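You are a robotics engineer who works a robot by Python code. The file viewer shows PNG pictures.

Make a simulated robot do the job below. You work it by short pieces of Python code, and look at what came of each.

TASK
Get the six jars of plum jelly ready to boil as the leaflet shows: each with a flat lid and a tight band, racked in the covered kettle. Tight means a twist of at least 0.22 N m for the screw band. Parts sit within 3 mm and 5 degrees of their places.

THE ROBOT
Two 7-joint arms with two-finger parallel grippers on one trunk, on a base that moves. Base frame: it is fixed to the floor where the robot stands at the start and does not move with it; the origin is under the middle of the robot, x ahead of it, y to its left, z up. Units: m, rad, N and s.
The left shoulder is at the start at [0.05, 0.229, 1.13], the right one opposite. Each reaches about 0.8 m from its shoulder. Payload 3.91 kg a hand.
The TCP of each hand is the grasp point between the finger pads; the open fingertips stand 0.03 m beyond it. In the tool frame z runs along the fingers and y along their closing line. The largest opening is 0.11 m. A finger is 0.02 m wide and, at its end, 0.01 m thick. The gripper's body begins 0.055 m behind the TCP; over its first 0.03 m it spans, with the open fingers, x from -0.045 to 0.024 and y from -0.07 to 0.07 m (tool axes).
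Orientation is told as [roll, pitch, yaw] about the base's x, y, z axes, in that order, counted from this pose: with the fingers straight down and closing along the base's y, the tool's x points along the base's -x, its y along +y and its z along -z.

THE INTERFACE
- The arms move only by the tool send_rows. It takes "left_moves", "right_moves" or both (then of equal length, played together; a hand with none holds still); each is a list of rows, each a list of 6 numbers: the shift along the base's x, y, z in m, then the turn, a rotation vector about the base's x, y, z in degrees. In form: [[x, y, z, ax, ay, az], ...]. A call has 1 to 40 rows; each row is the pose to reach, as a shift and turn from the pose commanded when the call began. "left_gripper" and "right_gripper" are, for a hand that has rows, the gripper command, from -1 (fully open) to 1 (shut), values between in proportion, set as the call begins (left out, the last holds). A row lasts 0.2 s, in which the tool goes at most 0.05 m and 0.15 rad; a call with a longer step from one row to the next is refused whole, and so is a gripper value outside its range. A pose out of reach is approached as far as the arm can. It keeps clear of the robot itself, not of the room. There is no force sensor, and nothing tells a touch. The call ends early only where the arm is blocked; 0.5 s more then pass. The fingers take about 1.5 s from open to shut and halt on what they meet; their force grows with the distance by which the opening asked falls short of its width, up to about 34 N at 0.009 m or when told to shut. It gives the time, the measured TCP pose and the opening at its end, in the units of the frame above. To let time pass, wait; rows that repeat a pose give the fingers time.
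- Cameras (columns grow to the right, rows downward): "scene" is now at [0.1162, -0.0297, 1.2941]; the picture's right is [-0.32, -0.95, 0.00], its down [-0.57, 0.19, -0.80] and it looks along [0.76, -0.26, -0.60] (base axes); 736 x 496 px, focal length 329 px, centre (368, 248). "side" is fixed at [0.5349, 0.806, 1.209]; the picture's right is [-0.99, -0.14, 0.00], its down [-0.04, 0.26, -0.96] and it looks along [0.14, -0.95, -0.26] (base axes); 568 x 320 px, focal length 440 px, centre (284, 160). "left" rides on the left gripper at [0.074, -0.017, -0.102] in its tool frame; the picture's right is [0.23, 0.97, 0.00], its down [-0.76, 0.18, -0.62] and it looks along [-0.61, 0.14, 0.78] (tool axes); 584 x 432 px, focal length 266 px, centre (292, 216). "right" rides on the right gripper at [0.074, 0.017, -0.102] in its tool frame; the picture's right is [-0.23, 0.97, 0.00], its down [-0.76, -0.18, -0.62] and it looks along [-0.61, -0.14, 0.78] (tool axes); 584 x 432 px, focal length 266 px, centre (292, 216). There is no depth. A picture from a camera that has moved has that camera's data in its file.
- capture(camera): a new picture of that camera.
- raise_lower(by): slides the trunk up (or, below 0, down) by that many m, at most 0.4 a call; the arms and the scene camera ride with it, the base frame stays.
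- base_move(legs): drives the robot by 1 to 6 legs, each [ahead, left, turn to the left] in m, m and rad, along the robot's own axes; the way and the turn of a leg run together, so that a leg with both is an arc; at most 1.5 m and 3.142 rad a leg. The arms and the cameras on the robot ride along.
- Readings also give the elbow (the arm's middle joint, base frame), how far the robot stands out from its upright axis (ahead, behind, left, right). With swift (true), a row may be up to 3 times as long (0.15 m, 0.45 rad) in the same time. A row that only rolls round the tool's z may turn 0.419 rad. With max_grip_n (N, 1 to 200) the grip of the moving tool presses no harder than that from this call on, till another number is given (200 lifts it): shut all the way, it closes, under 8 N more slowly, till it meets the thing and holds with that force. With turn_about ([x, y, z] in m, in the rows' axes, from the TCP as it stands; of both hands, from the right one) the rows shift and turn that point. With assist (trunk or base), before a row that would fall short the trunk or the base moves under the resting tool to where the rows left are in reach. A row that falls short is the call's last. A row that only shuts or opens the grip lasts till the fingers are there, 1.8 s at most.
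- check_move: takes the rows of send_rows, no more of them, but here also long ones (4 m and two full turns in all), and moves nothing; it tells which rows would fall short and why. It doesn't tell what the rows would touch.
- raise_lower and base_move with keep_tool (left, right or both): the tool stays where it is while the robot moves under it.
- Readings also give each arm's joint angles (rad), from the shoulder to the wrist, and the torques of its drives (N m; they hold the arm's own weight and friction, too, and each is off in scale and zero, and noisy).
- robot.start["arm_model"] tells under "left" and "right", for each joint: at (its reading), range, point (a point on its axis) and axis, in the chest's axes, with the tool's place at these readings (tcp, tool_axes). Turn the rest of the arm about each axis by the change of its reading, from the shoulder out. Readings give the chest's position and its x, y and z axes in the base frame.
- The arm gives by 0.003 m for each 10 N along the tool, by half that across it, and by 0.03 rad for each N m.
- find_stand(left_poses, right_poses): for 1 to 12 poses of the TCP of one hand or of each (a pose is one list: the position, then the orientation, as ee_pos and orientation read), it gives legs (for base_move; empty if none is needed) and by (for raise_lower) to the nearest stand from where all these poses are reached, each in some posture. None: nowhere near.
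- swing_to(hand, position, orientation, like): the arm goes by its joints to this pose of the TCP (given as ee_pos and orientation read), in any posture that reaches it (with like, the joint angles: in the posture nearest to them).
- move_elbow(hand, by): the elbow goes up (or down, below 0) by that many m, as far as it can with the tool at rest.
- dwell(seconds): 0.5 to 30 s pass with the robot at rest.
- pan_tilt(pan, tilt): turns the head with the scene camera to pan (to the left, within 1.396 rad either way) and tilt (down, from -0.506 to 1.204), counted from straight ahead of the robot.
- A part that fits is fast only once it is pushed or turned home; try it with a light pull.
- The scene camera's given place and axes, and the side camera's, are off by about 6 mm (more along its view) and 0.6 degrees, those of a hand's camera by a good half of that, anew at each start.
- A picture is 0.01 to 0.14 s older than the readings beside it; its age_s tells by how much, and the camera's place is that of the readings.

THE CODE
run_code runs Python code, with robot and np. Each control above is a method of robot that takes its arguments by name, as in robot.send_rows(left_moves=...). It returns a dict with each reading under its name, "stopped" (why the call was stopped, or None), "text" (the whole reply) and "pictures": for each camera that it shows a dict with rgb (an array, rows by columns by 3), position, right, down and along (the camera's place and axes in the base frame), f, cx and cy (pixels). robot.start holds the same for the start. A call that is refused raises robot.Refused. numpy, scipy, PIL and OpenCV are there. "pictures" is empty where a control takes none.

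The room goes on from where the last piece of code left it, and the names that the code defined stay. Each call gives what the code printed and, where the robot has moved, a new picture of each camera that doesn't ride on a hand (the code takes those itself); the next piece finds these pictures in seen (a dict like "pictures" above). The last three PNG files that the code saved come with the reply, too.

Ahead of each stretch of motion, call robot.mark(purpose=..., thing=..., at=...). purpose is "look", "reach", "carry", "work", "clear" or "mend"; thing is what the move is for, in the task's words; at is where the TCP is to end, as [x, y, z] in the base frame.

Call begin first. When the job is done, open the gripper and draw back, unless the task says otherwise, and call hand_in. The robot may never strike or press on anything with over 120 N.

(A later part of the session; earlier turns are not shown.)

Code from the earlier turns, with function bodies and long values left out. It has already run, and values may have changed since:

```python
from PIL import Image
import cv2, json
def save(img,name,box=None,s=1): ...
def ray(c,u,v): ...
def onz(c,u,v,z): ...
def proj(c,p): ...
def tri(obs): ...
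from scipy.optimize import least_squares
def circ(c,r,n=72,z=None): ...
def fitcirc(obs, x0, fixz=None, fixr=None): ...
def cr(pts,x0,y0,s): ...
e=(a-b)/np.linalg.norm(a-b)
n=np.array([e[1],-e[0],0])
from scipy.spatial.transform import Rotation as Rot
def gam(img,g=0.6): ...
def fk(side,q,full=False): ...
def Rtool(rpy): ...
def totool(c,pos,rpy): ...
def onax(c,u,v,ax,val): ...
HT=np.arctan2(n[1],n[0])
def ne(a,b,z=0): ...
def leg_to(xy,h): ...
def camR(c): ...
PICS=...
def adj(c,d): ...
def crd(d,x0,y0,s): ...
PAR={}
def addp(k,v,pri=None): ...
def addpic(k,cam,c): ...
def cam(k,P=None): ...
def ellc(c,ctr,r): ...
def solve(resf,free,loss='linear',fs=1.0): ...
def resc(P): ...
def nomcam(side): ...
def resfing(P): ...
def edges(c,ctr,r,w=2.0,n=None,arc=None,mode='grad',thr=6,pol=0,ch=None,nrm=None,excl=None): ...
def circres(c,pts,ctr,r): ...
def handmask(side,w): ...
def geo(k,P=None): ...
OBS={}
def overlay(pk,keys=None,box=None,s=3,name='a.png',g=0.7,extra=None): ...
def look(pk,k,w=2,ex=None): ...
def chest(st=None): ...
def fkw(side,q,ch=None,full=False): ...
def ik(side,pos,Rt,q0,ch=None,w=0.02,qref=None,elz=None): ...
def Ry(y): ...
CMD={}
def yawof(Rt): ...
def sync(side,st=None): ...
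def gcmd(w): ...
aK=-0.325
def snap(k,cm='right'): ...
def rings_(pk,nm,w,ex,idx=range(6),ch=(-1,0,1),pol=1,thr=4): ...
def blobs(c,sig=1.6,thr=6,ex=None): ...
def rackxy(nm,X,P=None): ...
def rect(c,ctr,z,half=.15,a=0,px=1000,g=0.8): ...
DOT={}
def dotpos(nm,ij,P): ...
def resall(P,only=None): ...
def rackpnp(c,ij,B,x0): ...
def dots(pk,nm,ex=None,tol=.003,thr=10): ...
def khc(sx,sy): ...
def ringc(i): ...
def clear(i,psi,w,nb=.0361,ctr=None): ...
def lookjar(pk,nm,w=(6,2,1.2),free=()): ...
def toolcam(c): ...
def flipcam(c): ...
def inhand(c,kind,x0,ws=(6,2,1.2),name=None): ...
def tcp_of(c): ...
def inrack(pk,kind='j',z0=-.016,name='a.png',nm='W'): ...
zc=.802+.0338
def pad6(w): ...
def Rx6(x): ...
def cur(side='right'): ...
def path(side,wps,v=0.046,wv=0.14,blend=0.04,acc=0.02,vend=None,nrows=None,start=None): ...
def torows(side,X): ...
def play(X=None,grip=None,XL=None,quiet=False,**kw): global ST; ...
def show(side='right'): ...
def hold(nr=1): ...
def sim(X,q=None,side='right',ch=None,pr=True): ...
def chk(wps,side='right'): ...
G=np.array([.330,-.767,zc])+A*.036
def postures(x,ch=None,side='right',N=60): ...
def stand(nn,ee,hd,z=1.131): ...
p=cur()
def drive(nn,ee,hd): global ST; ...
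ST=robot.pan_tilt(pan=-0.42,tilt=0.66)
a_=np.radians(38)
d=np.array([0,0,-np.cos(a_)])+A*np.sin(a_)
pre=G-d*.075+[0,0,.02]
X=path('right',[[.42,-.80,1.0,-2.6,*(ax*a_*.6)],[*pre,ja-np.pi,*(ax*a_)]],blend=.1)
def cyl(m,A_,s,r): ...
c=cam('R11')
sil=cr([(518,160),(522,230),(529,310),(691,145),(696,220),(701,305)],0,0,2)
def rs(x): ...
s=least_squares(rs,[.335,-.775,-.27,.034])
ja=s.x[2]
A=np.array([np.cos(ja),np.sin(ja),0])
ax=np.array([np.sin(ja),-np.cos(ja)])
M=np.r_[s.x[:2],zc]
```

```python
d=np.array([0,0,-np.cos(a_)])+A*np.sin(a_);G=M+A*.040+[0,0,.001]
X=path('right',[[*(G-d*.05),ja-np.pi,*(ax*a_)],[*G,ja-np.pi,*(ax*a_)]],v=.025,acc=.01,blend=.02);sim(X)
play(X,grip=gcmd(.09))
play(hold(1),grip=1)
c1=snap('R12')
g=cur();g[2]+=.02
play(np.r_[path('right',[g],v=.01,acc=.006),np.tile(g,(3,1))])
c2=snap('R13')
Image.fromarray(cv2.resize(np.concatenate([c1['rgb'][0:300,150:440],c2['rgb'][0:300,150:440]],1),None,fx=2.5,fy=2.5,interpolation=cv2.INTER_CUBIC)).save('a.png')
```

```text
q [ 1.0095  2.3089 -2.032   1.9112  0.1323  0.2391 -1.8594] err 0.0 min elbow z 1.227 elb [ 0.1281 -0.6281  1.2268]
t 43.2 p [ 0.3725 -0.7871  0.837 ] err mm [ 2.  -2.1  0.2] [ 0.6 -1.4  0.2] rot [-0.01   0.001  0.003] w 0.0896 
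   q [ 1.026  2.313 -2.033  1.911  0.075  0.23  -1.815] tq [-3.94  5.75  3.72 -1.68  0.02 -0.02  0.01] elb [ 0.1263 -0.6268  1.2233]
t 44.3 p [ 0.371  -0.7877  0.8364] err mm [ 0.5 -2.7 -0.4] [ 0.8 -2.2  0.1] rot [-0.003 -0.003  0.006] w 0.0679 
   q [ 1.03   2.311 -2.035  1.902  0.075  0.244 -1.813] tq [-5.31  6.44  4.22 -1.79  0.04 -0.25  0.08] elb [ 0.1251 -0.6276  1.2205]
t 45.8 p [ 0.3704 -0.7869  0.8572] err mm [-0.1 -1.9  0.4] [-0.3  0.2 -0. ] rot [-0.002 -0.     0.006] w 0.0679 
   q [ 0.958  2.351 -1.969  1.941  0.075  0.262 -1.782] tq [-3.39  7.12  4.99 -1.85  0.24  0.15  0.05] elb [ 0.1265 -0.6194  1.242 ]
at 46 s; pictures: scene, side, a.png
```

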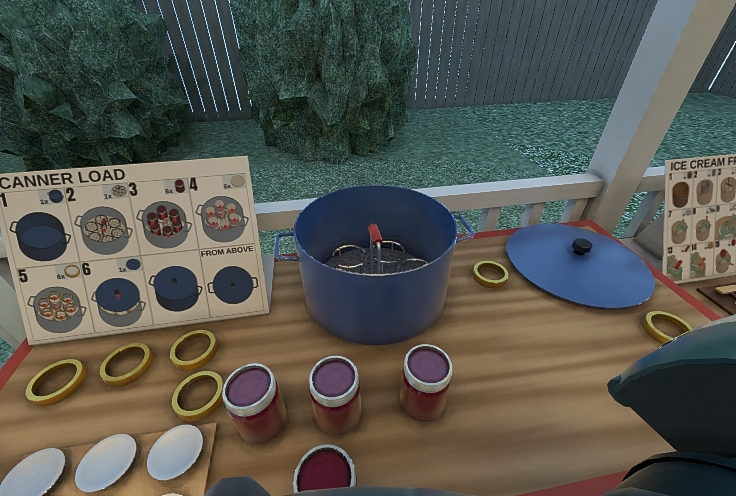

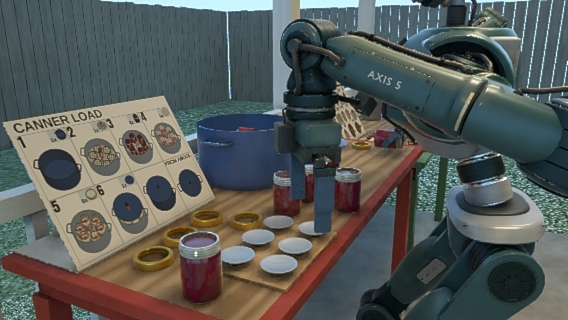

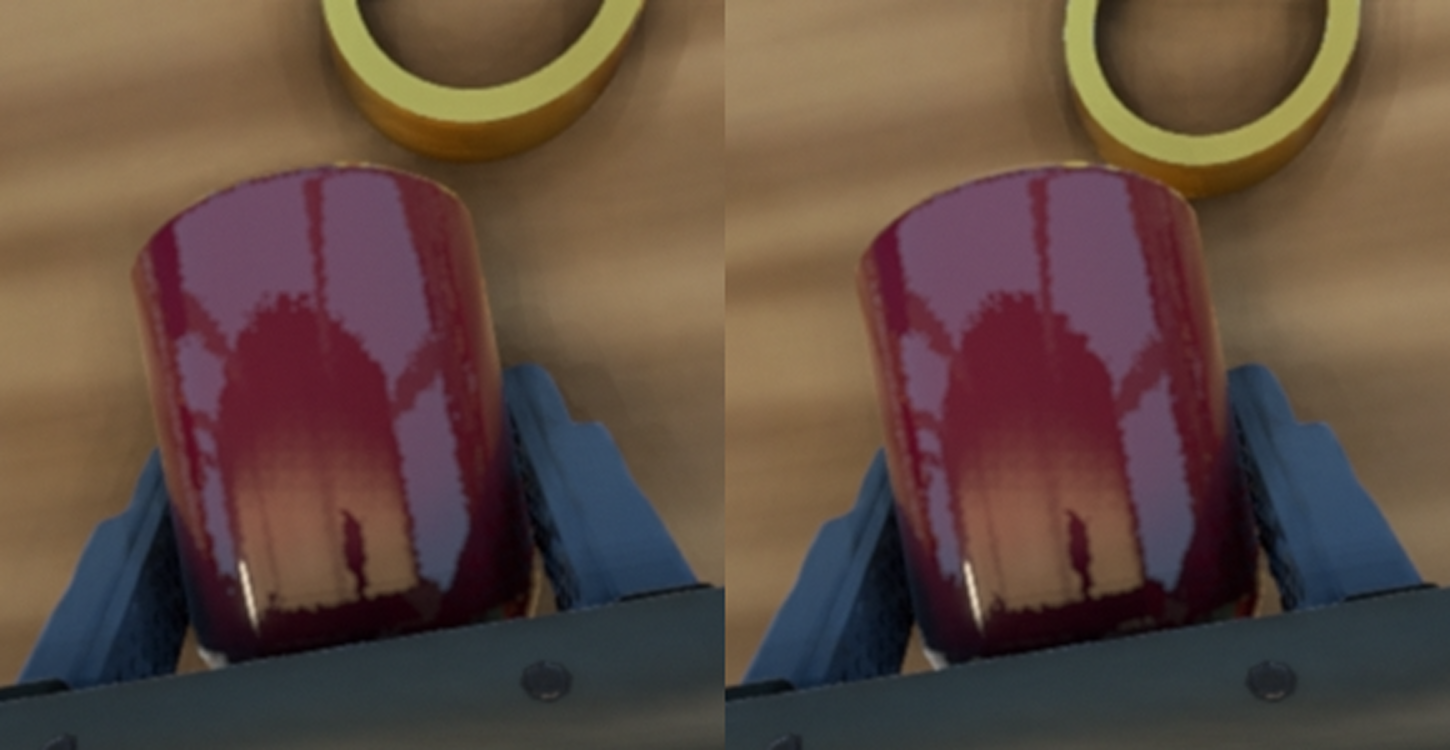

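```python
b_=a_-np.pi/2;spot=np.array([.50,-.68])
X=path('right',[[G[0]+.02,G[1]+.02,.91,ja-np.pi,*(ax*(a_-.3))],[*spot,.90,ja-np.pi,*(ax*b_)],[*spot,.864,ja-np.pi,*(ax*b_)]],v=.03,wv=.11,acc=.01,blend=.03)
print(len(X));sim(X);chk(X)
play(X)
c3=snap('R14')
Image.fromarray(cv2.resize(np.concatenate([c2['rgb'][0:300,150:440],c3['rgb'][0:300,150:440]],1),None,fx=2.5,fy=2.5,interpolation=cv2.INTER_CUBIC)).save('a.png')
sc=adj(robot.capture(camera='scene')['pictures']['scene'],PAR['m_scene']+PAR['p_S6'])
overlay(sc,box=(500,270,700,470),s=5,name='b.png',extra=[circ([*spot,.864-.0556],.034),circ([*spot,.904],.0318)])
```

```text
18
q [-1.0707  2.538  -0.3273  1.4752 -0.3774  1.3545 -0.2564] err 0.0 min elbow z 1.234 elb [ 0.5318 -0.6034  1.2343]
every row is in reach
t 49.8 p [ 0.4995 -0.6816  0.8625] err mm [-0.5 -1.6 -1.5] [-0.1 -0.8 -0.3] rot [ 0.001 -0.005  0.009] w 0.0679 
   q [-1.012  2.372 -0.169  1.478 -0.6    1.435 -0.103] tq [11.75  6.28  0.09 -2.88 -0.16  1.31  0.1 ] elb [ 0.4949 -0.6376  1.2294]
at 50 s; pictures: scene, side, a.png, b.png
```

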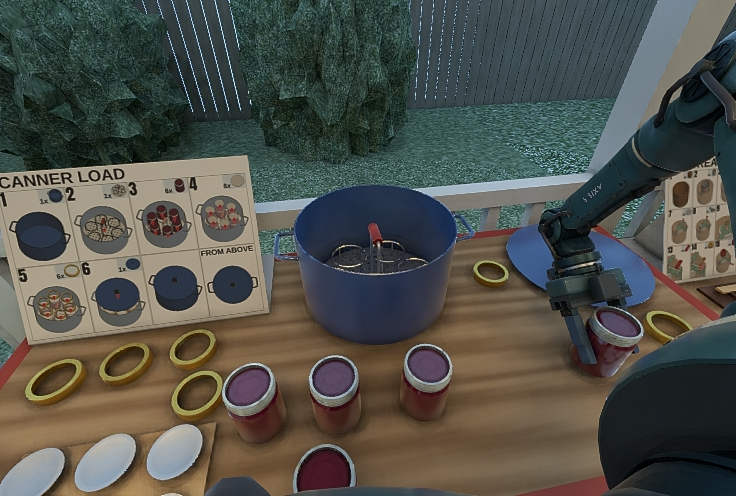

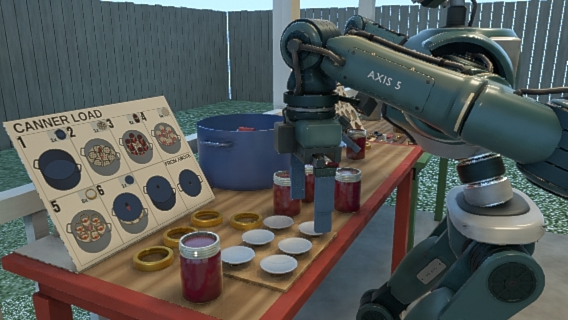

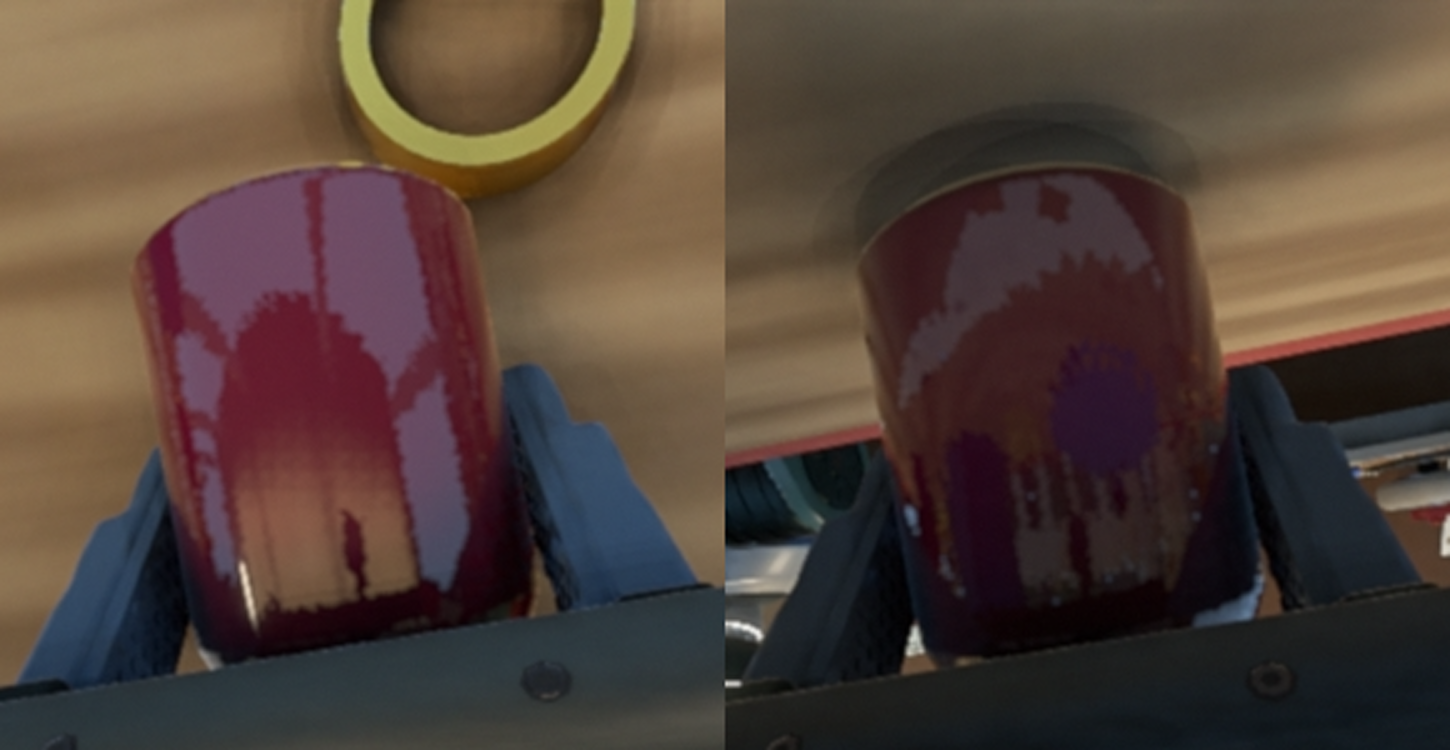

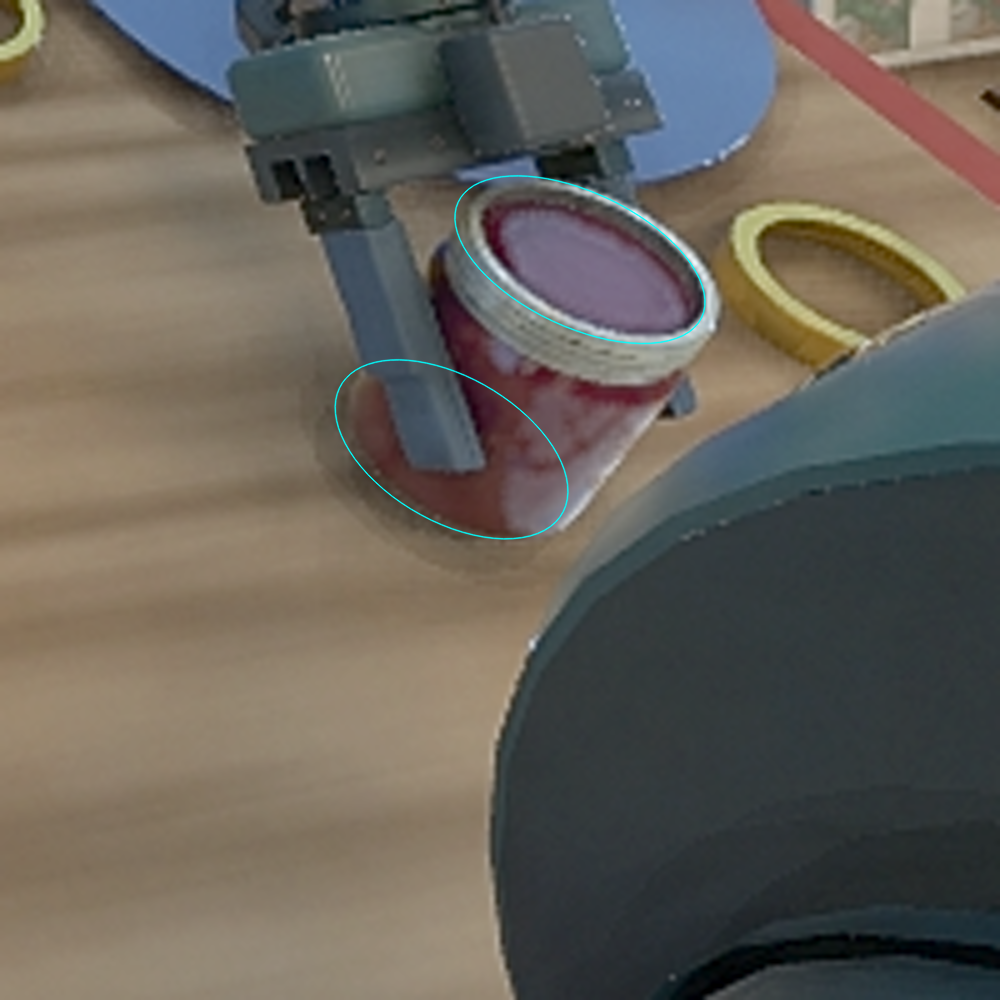

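```python
g=cur();g[2]=.857;play(path('right',[g],v=.006,acc=.006))
play(hold(1),grip=gcmd(.092))
y5=aK-np.radians(210);sp=np.array([.4995,-.681])
X=path('right',[[*sp,.885,ja-np.pi,*(ax*b_*.8)],[*sp,.895,ja-np.pi-.15,*(ax*b_*.2)],[*sp,.8856,y5,0,0]],v=.03,wv=.13,acc=.012,blend=.01)
print(len(X));sim(X)
play(X)
c=snap('R15');x,er,_=inhand(c,'j',[0,0,.012],ws=(8,3,1.5),name='a.png');print(x,er)
```

```text
t 50.6 p [ 0.4992 -0.6815  0.8571] err mm [-0.8 -1.5  0.1] [-0.8 -0.9  0.5] rot [ 0.001 -0.005  0.007] w 0.0679 
   q [-1.028  2.334 -0.124  1.47  -0.644  1.445 -0.072] tq [10.9   5.25  1.07 -3.08 -0.14  1.37  0.03] elb [ 0.4914 -0.6464  1.2214]
t 51.4 p [ 0.4993 -0.6816  0.8571] err mm [-0.7 -1.6  0.1] [-0.4 -0.7  0.3] rot [ 0.001 -0.005  0.007] w 0.0918 
   q [-1.03   2.334 -0.122  1.468 -0.644  1.445 -0.073] tq [10.49  5.3   0.82 -2.84 -0.12  0.71  0.07] elb [ 0.4902 -0.6449  1.223 ]
12
q [-0.2976  2.4453 -0.7473  2.1065 -0.6822  0.4083  0.4516] err 0.0 min elbow z 1.229 elb [ 0.3813 -0.6179  1.3447]
t 54.1 p [ 0.5006 -0.6817  0.8854] err mm [ 1.1 -0.7 -0.2] [ 0.6 -0.3  0.5] rot [-0.004  0.     0.001] w 0.0918 
   q [-0.23   2.391 -0.744  2.108 -0.859  0.461  0.6  ] tq [ 5.73  8.57  1.49 -2.67 -0.03 -0.05  0.02] elb [ 0.3613 -0.6299  1.3395]
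[0.0031 0.002  0.0125] 0.07
at 54 s; pictures: scene, side, a.png
```

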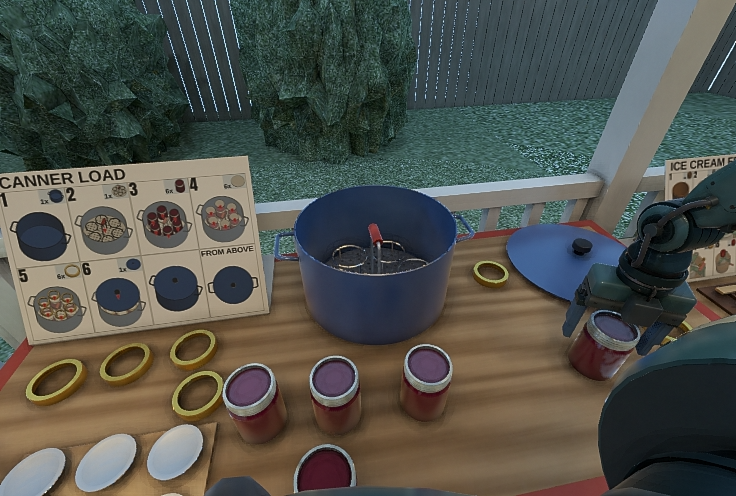

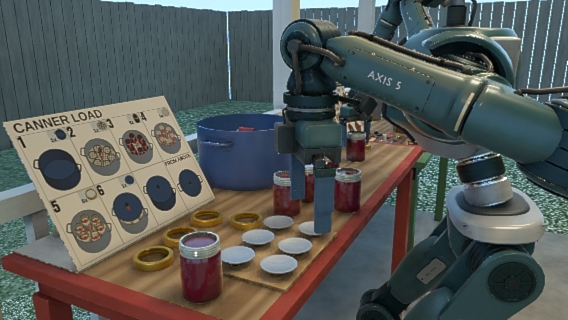

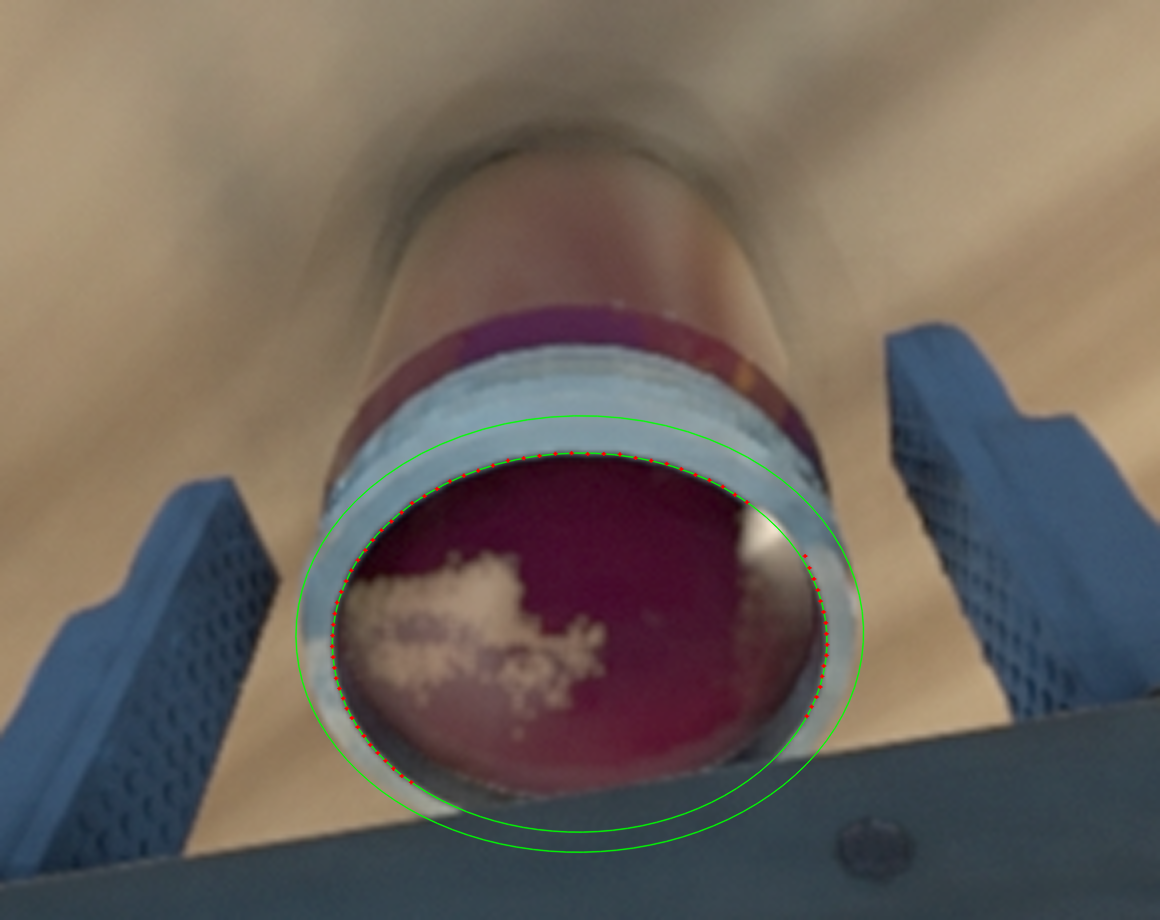

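```python
def rz(y): return Rot.from_euler('z',y).as_matrix()
g=cur();g[:2]+=(rz(g[3])@x)[:2]
play(np.array([g]),grip=gcmd(.078),quiet=True)
play(hold(1),grip=1)
c=snap('R16');x0,er,_=inhand(c,'j',[0,0,.012]);print(x0,er)
g=cur();g[2]+=.012
play(np.r_[path('right',[g],v=.01,acc=.008),np.tile(g,(3,1))])
c=snap('R17');x1,er,_=inhand(c,'j',x0,name='a.png');print(x1,er,(x1-x0)*1e3)
```

```text
t 55.8 p [ 0.4964 -0.6796  0.8856] err mm [0.4 0.5 0. ] [0.7 0.7 0.7] rot [-0.004  0.     0.001] w 0.0663 
   q [-0.223  2.396 -0.756  2.121 -0.86   0.452  0.599] tq [ 4.54  9.46  1.7  -2.6  -0.11 -0.04  0.14] elb [ 0.3635 -0.6284  1.3401]
[-0.0003  0.0003  0.0125] 0.12
t 57.1 p [ 0.4958 -0.6805  0.8986] err mm [-0.2 -0.4  1. ] [-0.3 -0.3  0.6] rot [-0.004  0.     0.001] w 0.0663 
   q [-0.176  2.414 -0.77   2.128 -0.845  0.489  0.579] tq [ 5.25  9.64  2.02 -3.28 -0.11 -0.12  0.08] elb [ 0.3534 -0.6227  1.346 ]
[-0.0003  0.0003  0.0125] 0.11 [0.0053 0.0009 0.0011]
at 57 s; pictures: scene, side, a.png
```

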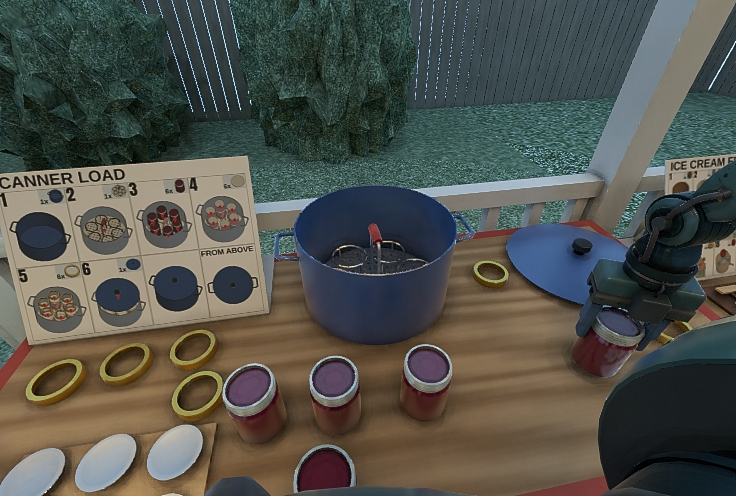

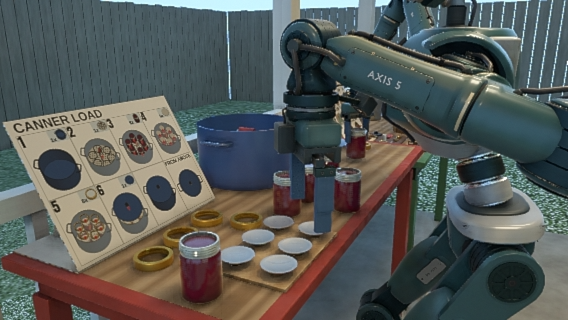

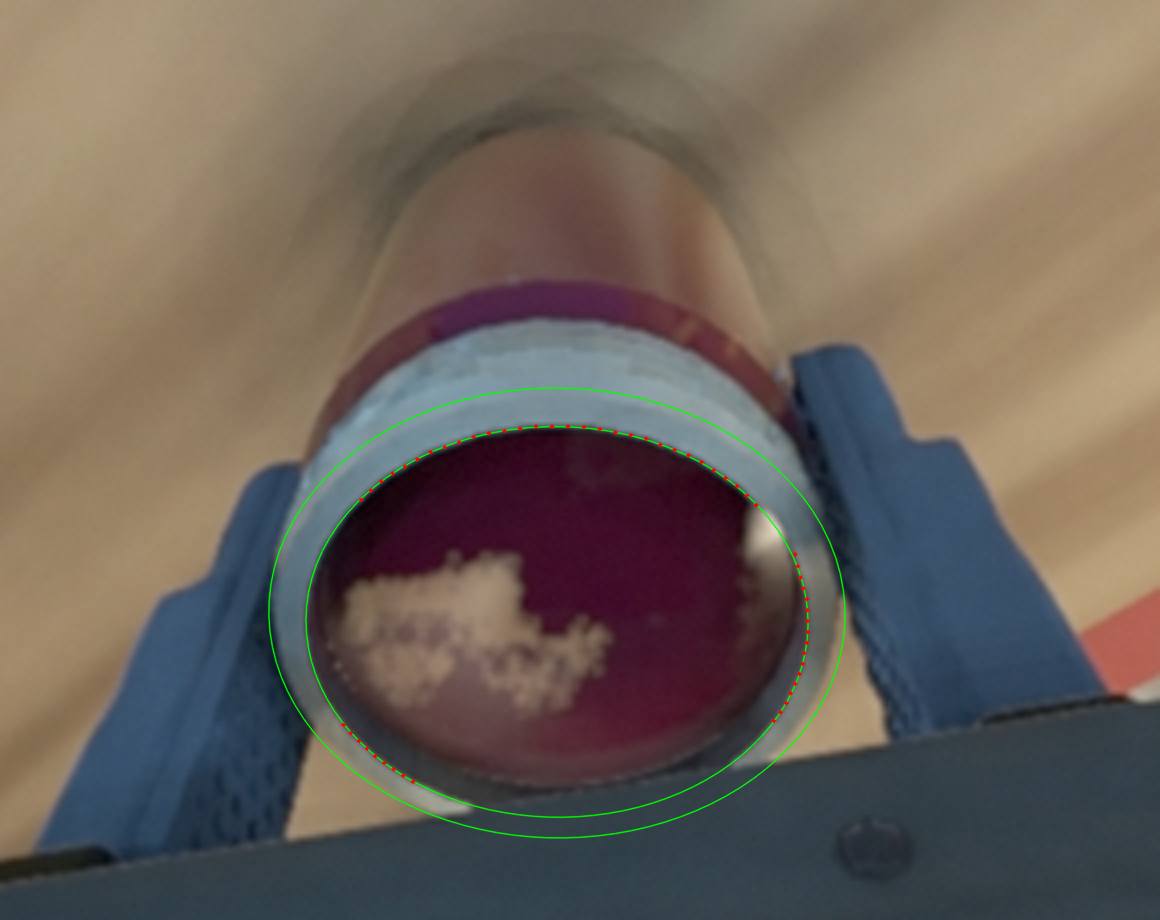

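```python
rc=ringc(5);g=cur()
robot.mark(purpose='carry',thing='jar into the rack',at=[float(rc[0]),float(rc[1]),.891])
X=path('right',[[g[0]+.01,g[1]+.005,.97,y5],[.66,-.60,1.08,y5],[*rc,1.08,y5],[*rc,.937,y5]],v=.036,blend=[.04,.06,.045],acc=.01);print(len(X));sim(X);chk(X)
play(X)
def inrack(pk,kind='j',z0=.0125,nm='W',rc=None):
    c=PICS[pk][1];x,er,npt=inhand(c,kind,[0,0,z0])
    ex=handmask('right',c['w']).astype(np.uint8);t=flipcam(c)
    if kind=='j': cv2.fillConvexPoly(ex,cv2.convexHull(proj(t,np.r_[circ(x,.037),circ(x-[0,0,.097],.037)]).astype(np.int32)),1)
    nd=dots(pk,nm,ex>0)
    solve(lambda P:resall(P,[pk]),['p_'+pk],loss='c')
    cc=cam(pk);Rt=camR(cc)@camR(t).T;p=np.array(cc['position'])-Rt@t['position']
    top=p+Rt@x;bot=top+Rt@[0,0,-.096]
    print('inhand',x,er,'dots',nd,'top-ring',(top[:2]-rc)*1e3,'bot-ring',(bot[:2]-rc)*1e3,'z',round(bot[2],4),'tcp-cmd',(p-CMD['right']['p'])*1e3,PAR['p_'+pk])
    return top,bot
snap('R18');top,bot=inrack('R18',rc=rc)
overlay('R18',s=2,extra=[circ(*geo((('W',i),'ring'))) for i in range(6)]+[circ(bot,.0335)])
```

```text
21
q [-1.1319  2.5456  0.752   1.1997 -1.0055  1.1492  1.1138] err 0.04 min elbow z 1.229 elb [ 0.549  -0.5861  1.2293]
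every row is in reach
t 64.6 p [ 0.882  -0.5179  0.9377] err mm [ 0.5 -0.8  0.7] [ 0.6  0.1 -0.2] rot [-0.004  0.     0.001] w 0.0663 
   q [ 1.553  0.517 -1.524  0.827 -1.614  1.59   1.068] tq [20.12  0.51  5.33 -0.55 -0.08 -0.09  0.02] elb [ 0.5847 -0.5645  1.1246]
inhand [-0.0002  0.0003  0.0123] 0.13 dots 6 top-ring [ 0.2092 -1.0906] bot-ring [ 0.224  -1.6367] z 0.8532 tcp-cmd [ 0.256  -0.8286 -0.086 ] [-0.0005 -0.0008 -0.0001  0.0004 -0.0003  0.0001]
at 65 s; pictures: scene, side, a.png
```

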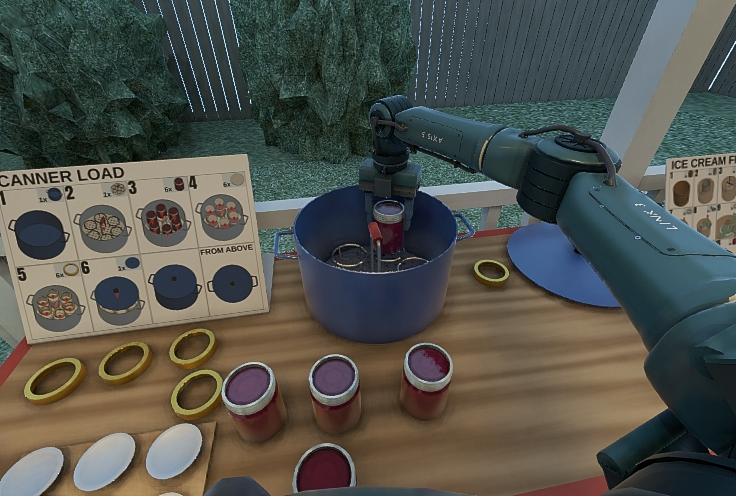

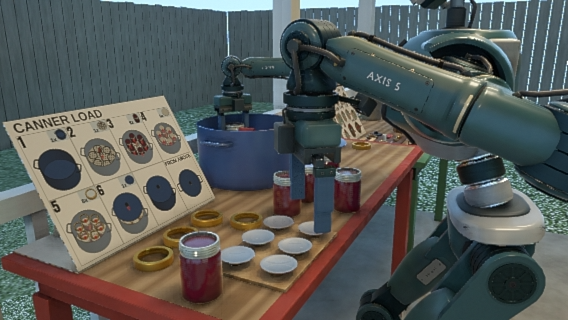

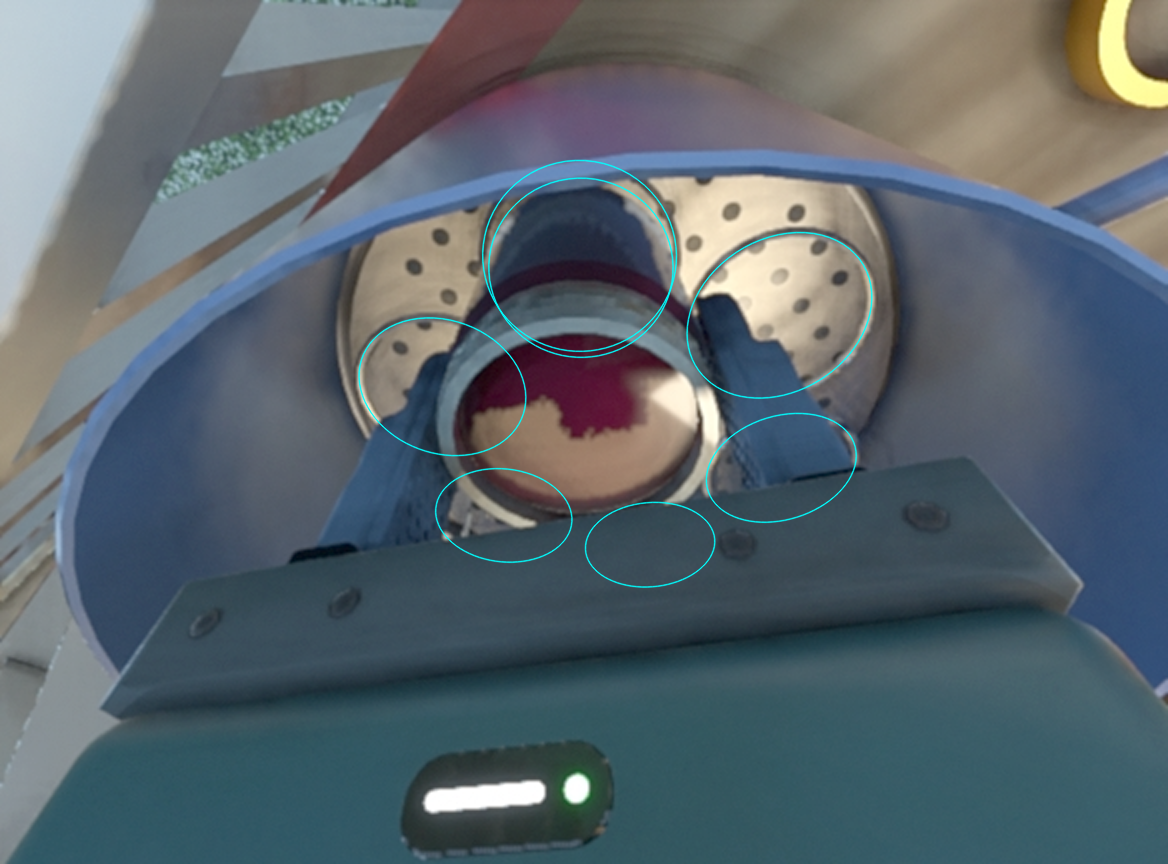

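```python
def seatjar(top,bot,rc,zt=.8895):
    g=cur();g[:2]+=rc-(top[:2]+bot[:2])/2;g1=g.copy();g1[2]-=.008;g[2]=zt
    play(path('right',[g1,g],v=.014,acc=.008,vend=.004,blend=.002))
    robot.mark(purpose='clear',thing='jar in the rack',at=[float(g[0]),float(g[1]),1.02])
    play(hold(1),grip=gcmd(.077))
seatjar(top,bot,rc)
snap('R19');top,bot=inrack('R19',rc=rc)
overlay('R19',s=2,extra=[circ(*geo((('W',i),'ring'))) for i in range(6)]+[circ(bot,.0335),circ([*PAR['c_K'],PAR['z_K'][0]],.1424)])
```

```text
t 66.0 p [ 0.8825 -0.5156  0.8941] err mm [1.2 0.1 4.6] [ 1.8 -0.8  3.8] rot [-0.004  0.     0.001] w 0.0663 
   q [ 1.48   0.504 -1.532  0.803 -1.628  1.513  1.059] tq [14.96 -0.11  3.21 -0.57 -0.19 -0.48  0.04] elb [ 0.5852 -0.5584  1.103 ]
t 66.6 p [ 0.8825 -0.5161  0.8909] err mm [ 1.2 -0.4  1.4] [ 1.2 -0.7  0.3] rot [-0.004  0.     0.002] w 0.0765 
   q [ 1.475  0.508 -1.534  0.812 -1.63   1.506  1.065] tq [17.25  1.06  4.15 -0.17 -0.13 -0.15  0.13] elb [ 0.5868 -0.5603  1.1009]
inhand [-0.0013  0.0002  0.0165] 0.06 dots 0 top-ring [0.0508 0.5603] bot-ring [0.2703 0.0035] z 0.8097 tcp-cmd [-0.4025  0.1738 -0.2672] [0. 0. 0. 0. 0. 0.]
at 67 s; pictures: scene, side, a.png
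```

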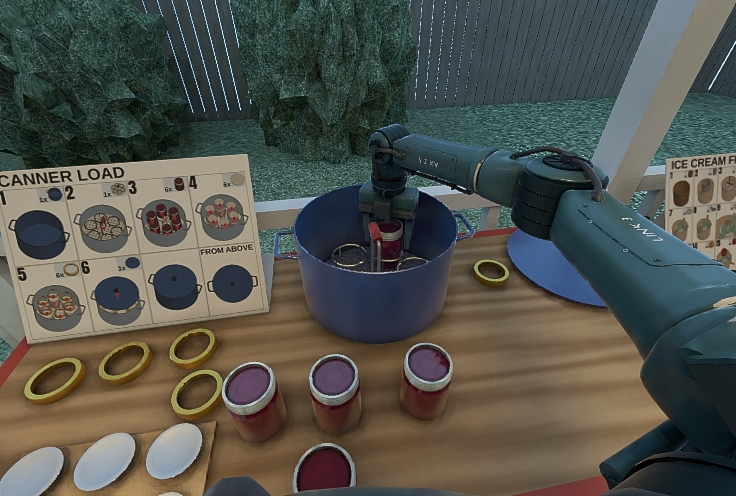

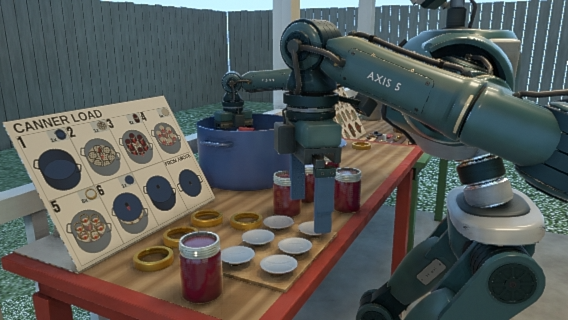

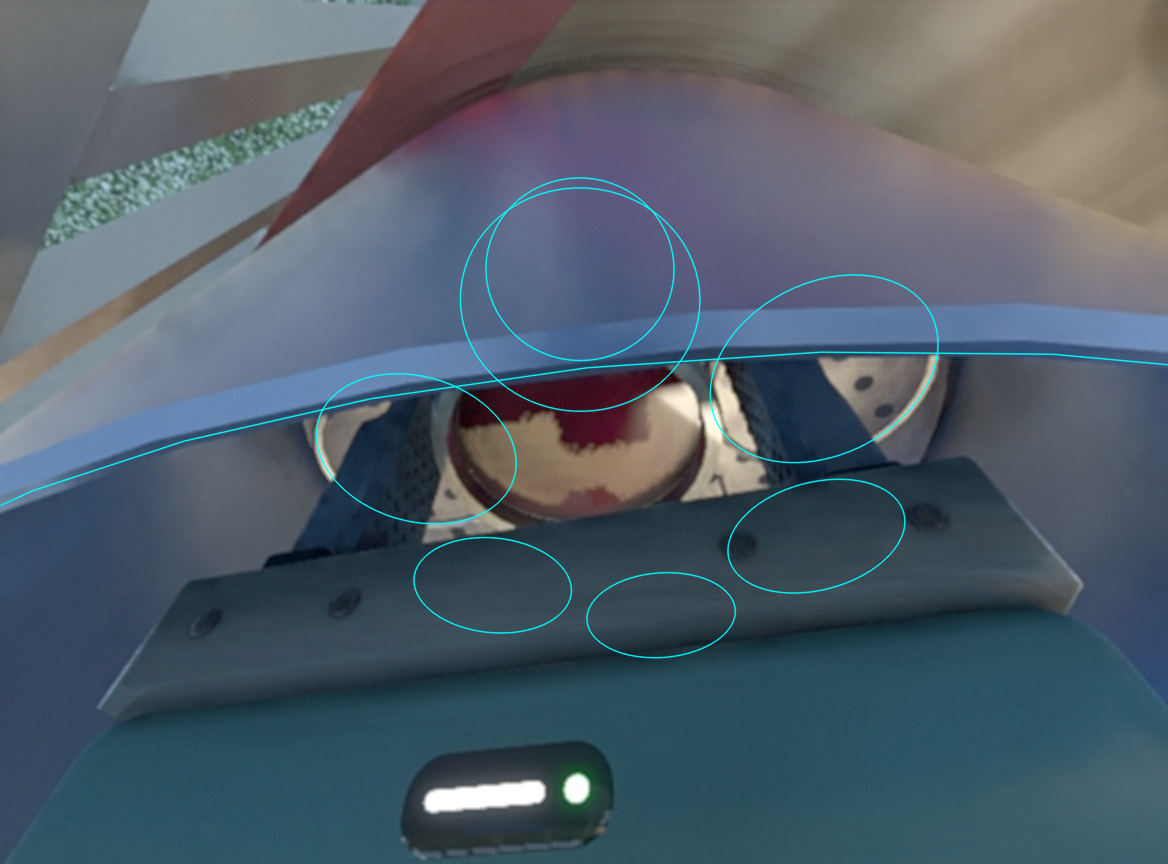

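```python
DOT.pop(('R19','W'),None)
aW=PAR['a_W'][0];ZG=.8856
def yw(deg): return aW+np.radians(deg)
def tojar(nm,yaw,via=None,zc_=1.025):
    g=cur();cj=PAR['c_'+nm]
    robot.mark(purpose='reach',thing='jar of plum jelly',at=[float(cj[0]),float(cj[1]),ZG])
    u=cj-g[:2];u/=np.linalg.norm(u)
    mid=via if via is not None else [[*(cj-u*.03),zc_-.01,yaw]]
    X=path('right',[[g[0],g[1],zc_,g[3]]]+mid+[[*cj,.96,yaw],[*cj,ZG,yaw]],v=.044,blend=[.03]+[.05]*len(mid)+[.02],acc=.014,vend=.008)
    print(len(X));chk(X);return X
X=tojar('j4',yw(-270));sim(X)
play(X[:5],quiet=True) if False else None
play(X,grip=gcmd(.079))
c=snap('R20');x,er,_=inhand(c,'j',[0,0,.012],ws=(8,3,1.5),name='a.png');print(x,er)
```

```text
18
right hand would fall short: row 15, 16, 17, 18 (row 15: joint 3, 7 at its end (1 is at the shoulder); short by 0.027 m and 0.0 rad; another posture of the arm reaches the last pose; with assist the robot looks for a place from which the rows are in reach)
q [ 2.2555  0.7939 -2.5456  2.3099 -1.4185  0.9318  2.982 ] err 0.0163 min elbow z 1.103 elb [ 0.4847 -0.6317  1.256 ]
t 70.5 p [ 0.58   -0.3982  0.9485] err mm [ 0.4 -1.3 62.9] [ 2.  -1.  64.8] rot [0.005 0.008 0.009] w 0.079 
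   q [ 2.484  0.738 -2.553  2.381 -1.253  0.963  3.007] tq [ 8.34 -2.56  3.33 -2.01 -0.13  0.05  0.02] elb [ 0.4576 -0.6168  1.3067]
[ 0.0005 -0.0003  0.0152] 0.0
at 71 s; pictures: scene, side, a.png
```

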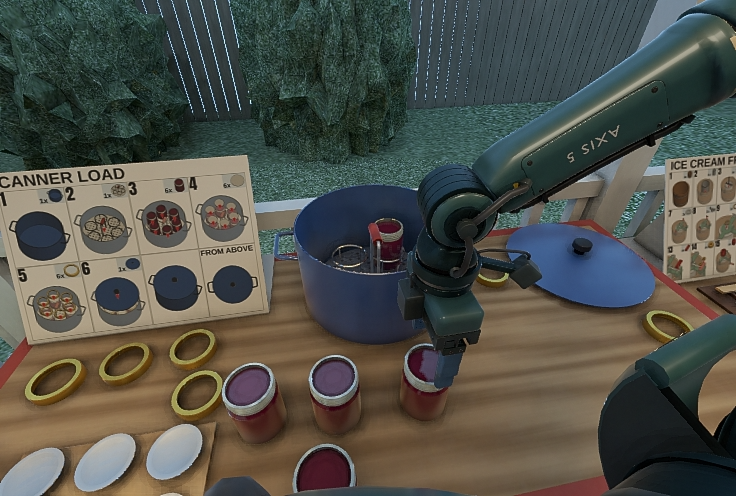

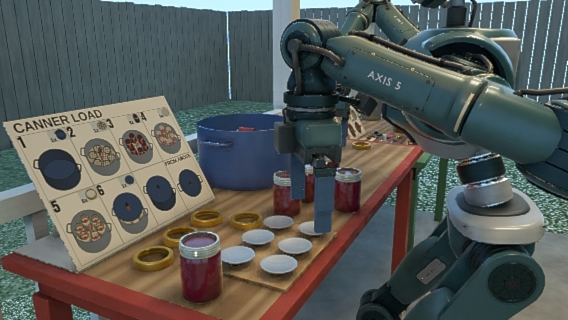

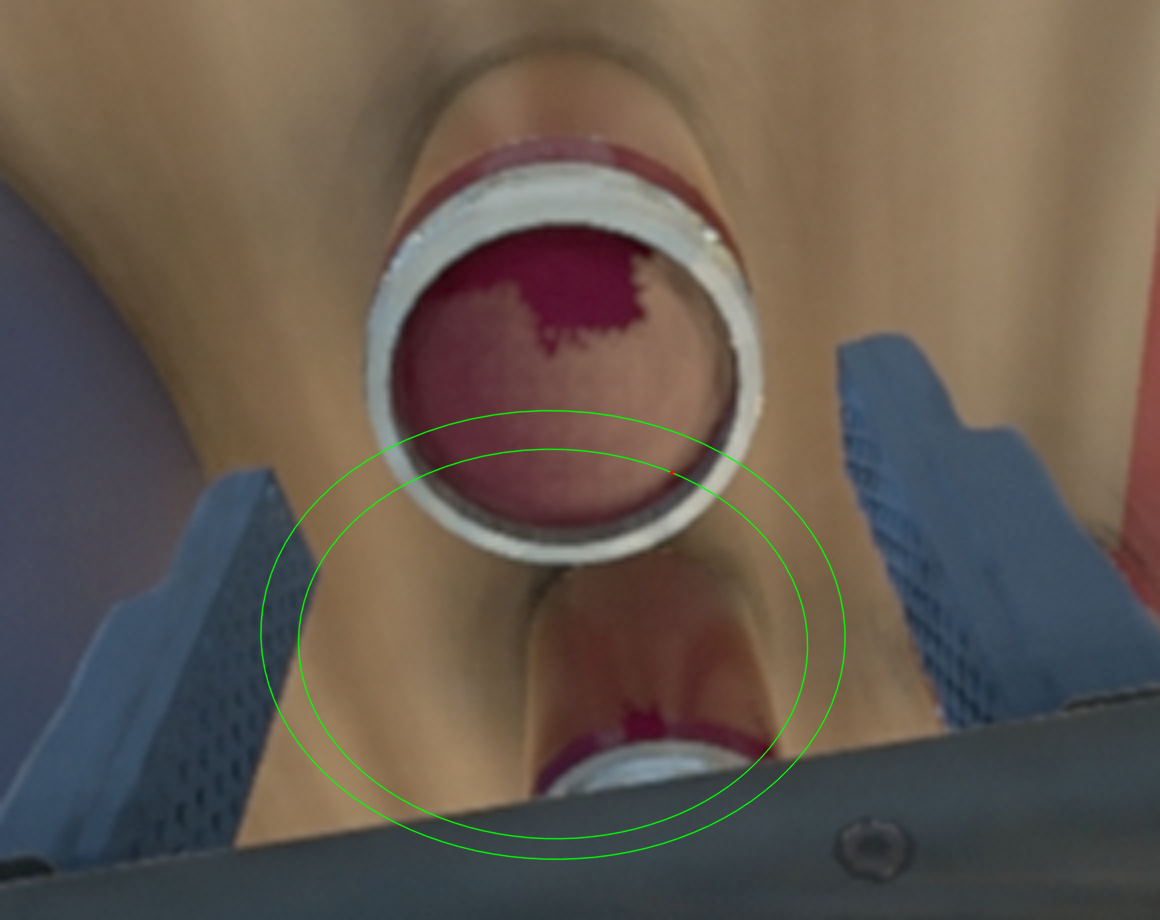

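```python
print(ST['text'][:600]);print(X[12:])
def resync():
    c=CMD['right'];p2,_=fkw('right',np.array(ST['right_joint angles']));c['p']=(np.array(ST['right_ee_pos'])+p2)/2
resync()
def chk(wps,side='right',quiet=False):
    rows,_=torows(side,[pad6(w) for w in wps]);r=robot.check_move(**{side+'_moves':rows})
    ok=r['text'].startswith('every row is in reach')
    if not ok or not quiet: print(r['text'])
    return ok
def go(X,**kw):
    assert chk(X,quiet=True),'not in reach'
    return play(X,**kw)
g=cur();g[2]-=.02;g[3]=yw(-215)
go(path('right',[g],acc=.02))
```

```text
t: 70.5
left_ee_pos: [0.5776, 0.255, 1.0104]
left_orientation: [-0.002, -0.007, 0.367]
left_width: 0.11
left_joint angles: [1.909, 1.885, -1.567, 2.224, 1.688, -1.888, 0.813]
left_joint torques: [2.09, -4.04, 6.43, -1.39, 0.04, -0.1, 0.01]
left_elbow: [0.3111, 0.3547, 1.1043]
right_ee_pos: [0.58, -0.3982, 0.9485]
right_orientation: [0.009, -0.002, 1.258]
right_width: 0.079
right_joint angles: [2.484, 0.738, -2.553, 2.381, -1.253, 0.963, 3.007]
right_joint torques: [8.34, -2.56, 3.33, -2.01, -0.13, 0.05, 0.02]
right_elbow: [0.4576, -0.6168, 1.3067]
right hand out of reach, approached as far as 
[[ 0.5895 -0.4008  0.9796 -5.0342  0.      0.    ]
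 [ 0.5799 -0.397   0.9478 -5.0342  0.      0.    ]
 [ 0.5796 -0.3969  0.9214 -5.0342  0.      0.    ]
 [ 0.5796 -0.3969  0.9022 -5.0342  0.      0.    ]
 [ 0.5796 -0.3969  0.8903 -5.0342  0.      0.    ]
 [ 0.5796 -0.3969  0.8856 -5.0342  0.      0.    ]]
t 72.8 p [ 0.5801 -0.3963  0.9307] err mm [-0.7  1.7  1.2] [0.  1.8 0.4] rot [-0.006  0.01   0.009] w 0.079 
   q [ 2.098  0.937 -2.189  2.382 -1.477  1.241  2.168] tq [ 8.59 -2.26  4.58 -1.08 -0.08  0.04  0.04] elb [ 0.4718 -0.6577  1.2141]
at 73 s; pictures: scene, side
```

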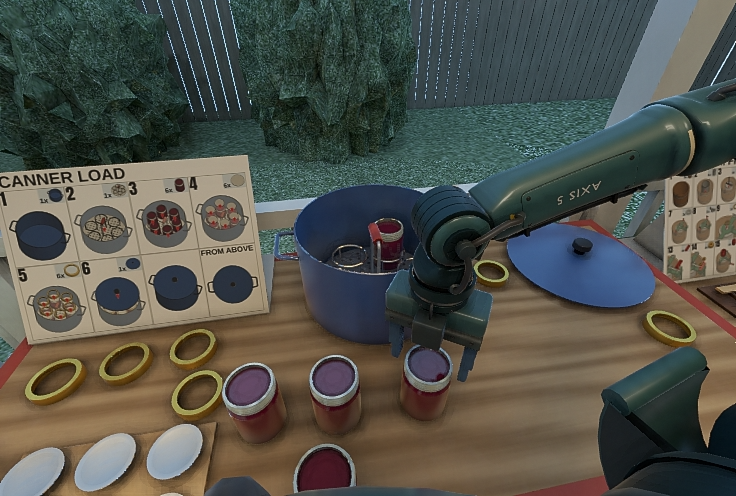

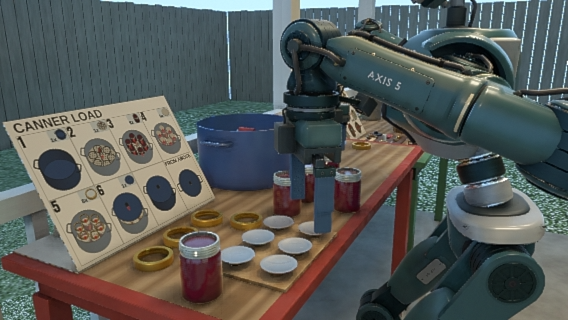

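```python
c=CMD['right'];c['R']=Rot.from_rotvec([-.005,.009,.009]).as_matrix()@c['R'];c['p']=c['p']+[-.0003,.0012,.0006]
g=cur();g[:2]=PAR['c_j4'];g[2]=ZG
go(path('right',[g],v=.03,acc=.014,vend=.008))
def gripjar(pk):
    c=snap(pk);x,er,npt=inhand(c,'j',[0,0,.012],ws=(8,3,1.5));print('jar in hand frame',x,er,npt)
    assert npt>25 and er<.4 and np.abs(x[:2]).max()<.006 and abs(x[2]-.012)<.003
    g=cur()
    if np.abs(x[:2]).max()>.0012: g[:2]+=(rz(g[3])@x)[:2]*.9
    play(np.array([g]),grip=1,quiet=True)
    if ST['right_width']>.0695: play(hold(1),grip=1,quiet=True)
    show();assert .063<ST['right_width']<.0695
gripjar('R21')
def carryjar(i,yaw,pk,via=None):
    rc=ringc(i);g=cur();robot.mark(purpose='carry',thing='jar into the rack',at=[float(rc[0]),float(rc[1]),.893])
    u=rc-g[:2];L_=np.linalg.norm(u);u/=L_
    # the jar's base is above the rim before it comes within reach of the kettle
    s=0
    while np.linalg.norm(g[:2]+u*s-PAR['c_K'])>.215 and s<L_: s+=.005
    mid=via if via is not None else [[*(g[:2]+u*s),1.078,g[3]+(yaw-g[3])*.45]]
    X=path('right',[[g[0],g[1],1.005,g[3]]]+mid+[[*rc,1.078,yaw],[*rc,.94,yaw]],v=.038,blend=[.025]+[.035]*len(mid)+[.04],acc=.011,vend=.008);print(len(X))
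    go(X);assert ST['right_width']>.06,'jar lost'
    snap(pk);top,bot=inrack(pk,rc=rc)
    overlay(pk,s=2,extra=[circ(*geo((('W',k),'ring'))) for k in range(6)]+[circ(bot,.0335)])
    return top,bot,rc
top,bot,rc=carryjar(4,yw(-270),'R22')
```

```text
t 74.0 p [ 0.5803 -0.3959  0.8831] err mm [ 0.7  1.  -2.5] [ 0.9  0.3 -3. ] rot [ 0.005 -0.    -0.001] w 0.079 
   q [ 1.918  0.941 -2.189  2.368 -1.665  1.192  2.229] tq [ 9.2  -1.14  4.31 -0.29 -0.09 -0.08  0.08] elb [ 0.4844 -0.659   1.1862]
jar in hand frame [-0.0008  0.0007  0.0145] 0.09 68
t 75.1 p [ 0.5801 -0.396   0.8831] err mm [ 0.5  0.9 -2.5] [ 0.9  0.4 -3. ] rot [ 0.005 -0.    -0.001] w 0.067 
   q [ 1.918  0.941 -2.189  2.368 -1.665  1.192  2.229] tq [ 9.26 -1.35  4.27 -0.35 -0.1  -0.05  0.07] elb [ 0.4844 -0.659   1.1862]
19
t 79.6 p [ 0.7984 -0.5362  0.9384] err mm [ 1.2 -1.9 -1.6] [1.3 0.8 0.1] rot [-0.002 -0.    -0.004] w 0.0663 
   q [ 1.909  0.791 -2.121  1.381 -1.278  1.325  2.297] tq [17.26 -1.7   6.68 -2.66 -0.08  0.    0.04] elb [ 0.5193 -0.6276  1.1967]
inhand [-0.0008  0.0001  0.014 ] 0.09 dots 3 top-ring [-1.4907 -0.2422] bot-ring [-1.4547 -0.6248] z 0.8559 tcp-cmd [-1.0856  0.4399 -2.1565] [ 0.0015 -0.0002 -0.0003  0.0002  0.0008  0.0002]
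at 80 s; pictures: scene, side, a.png
```

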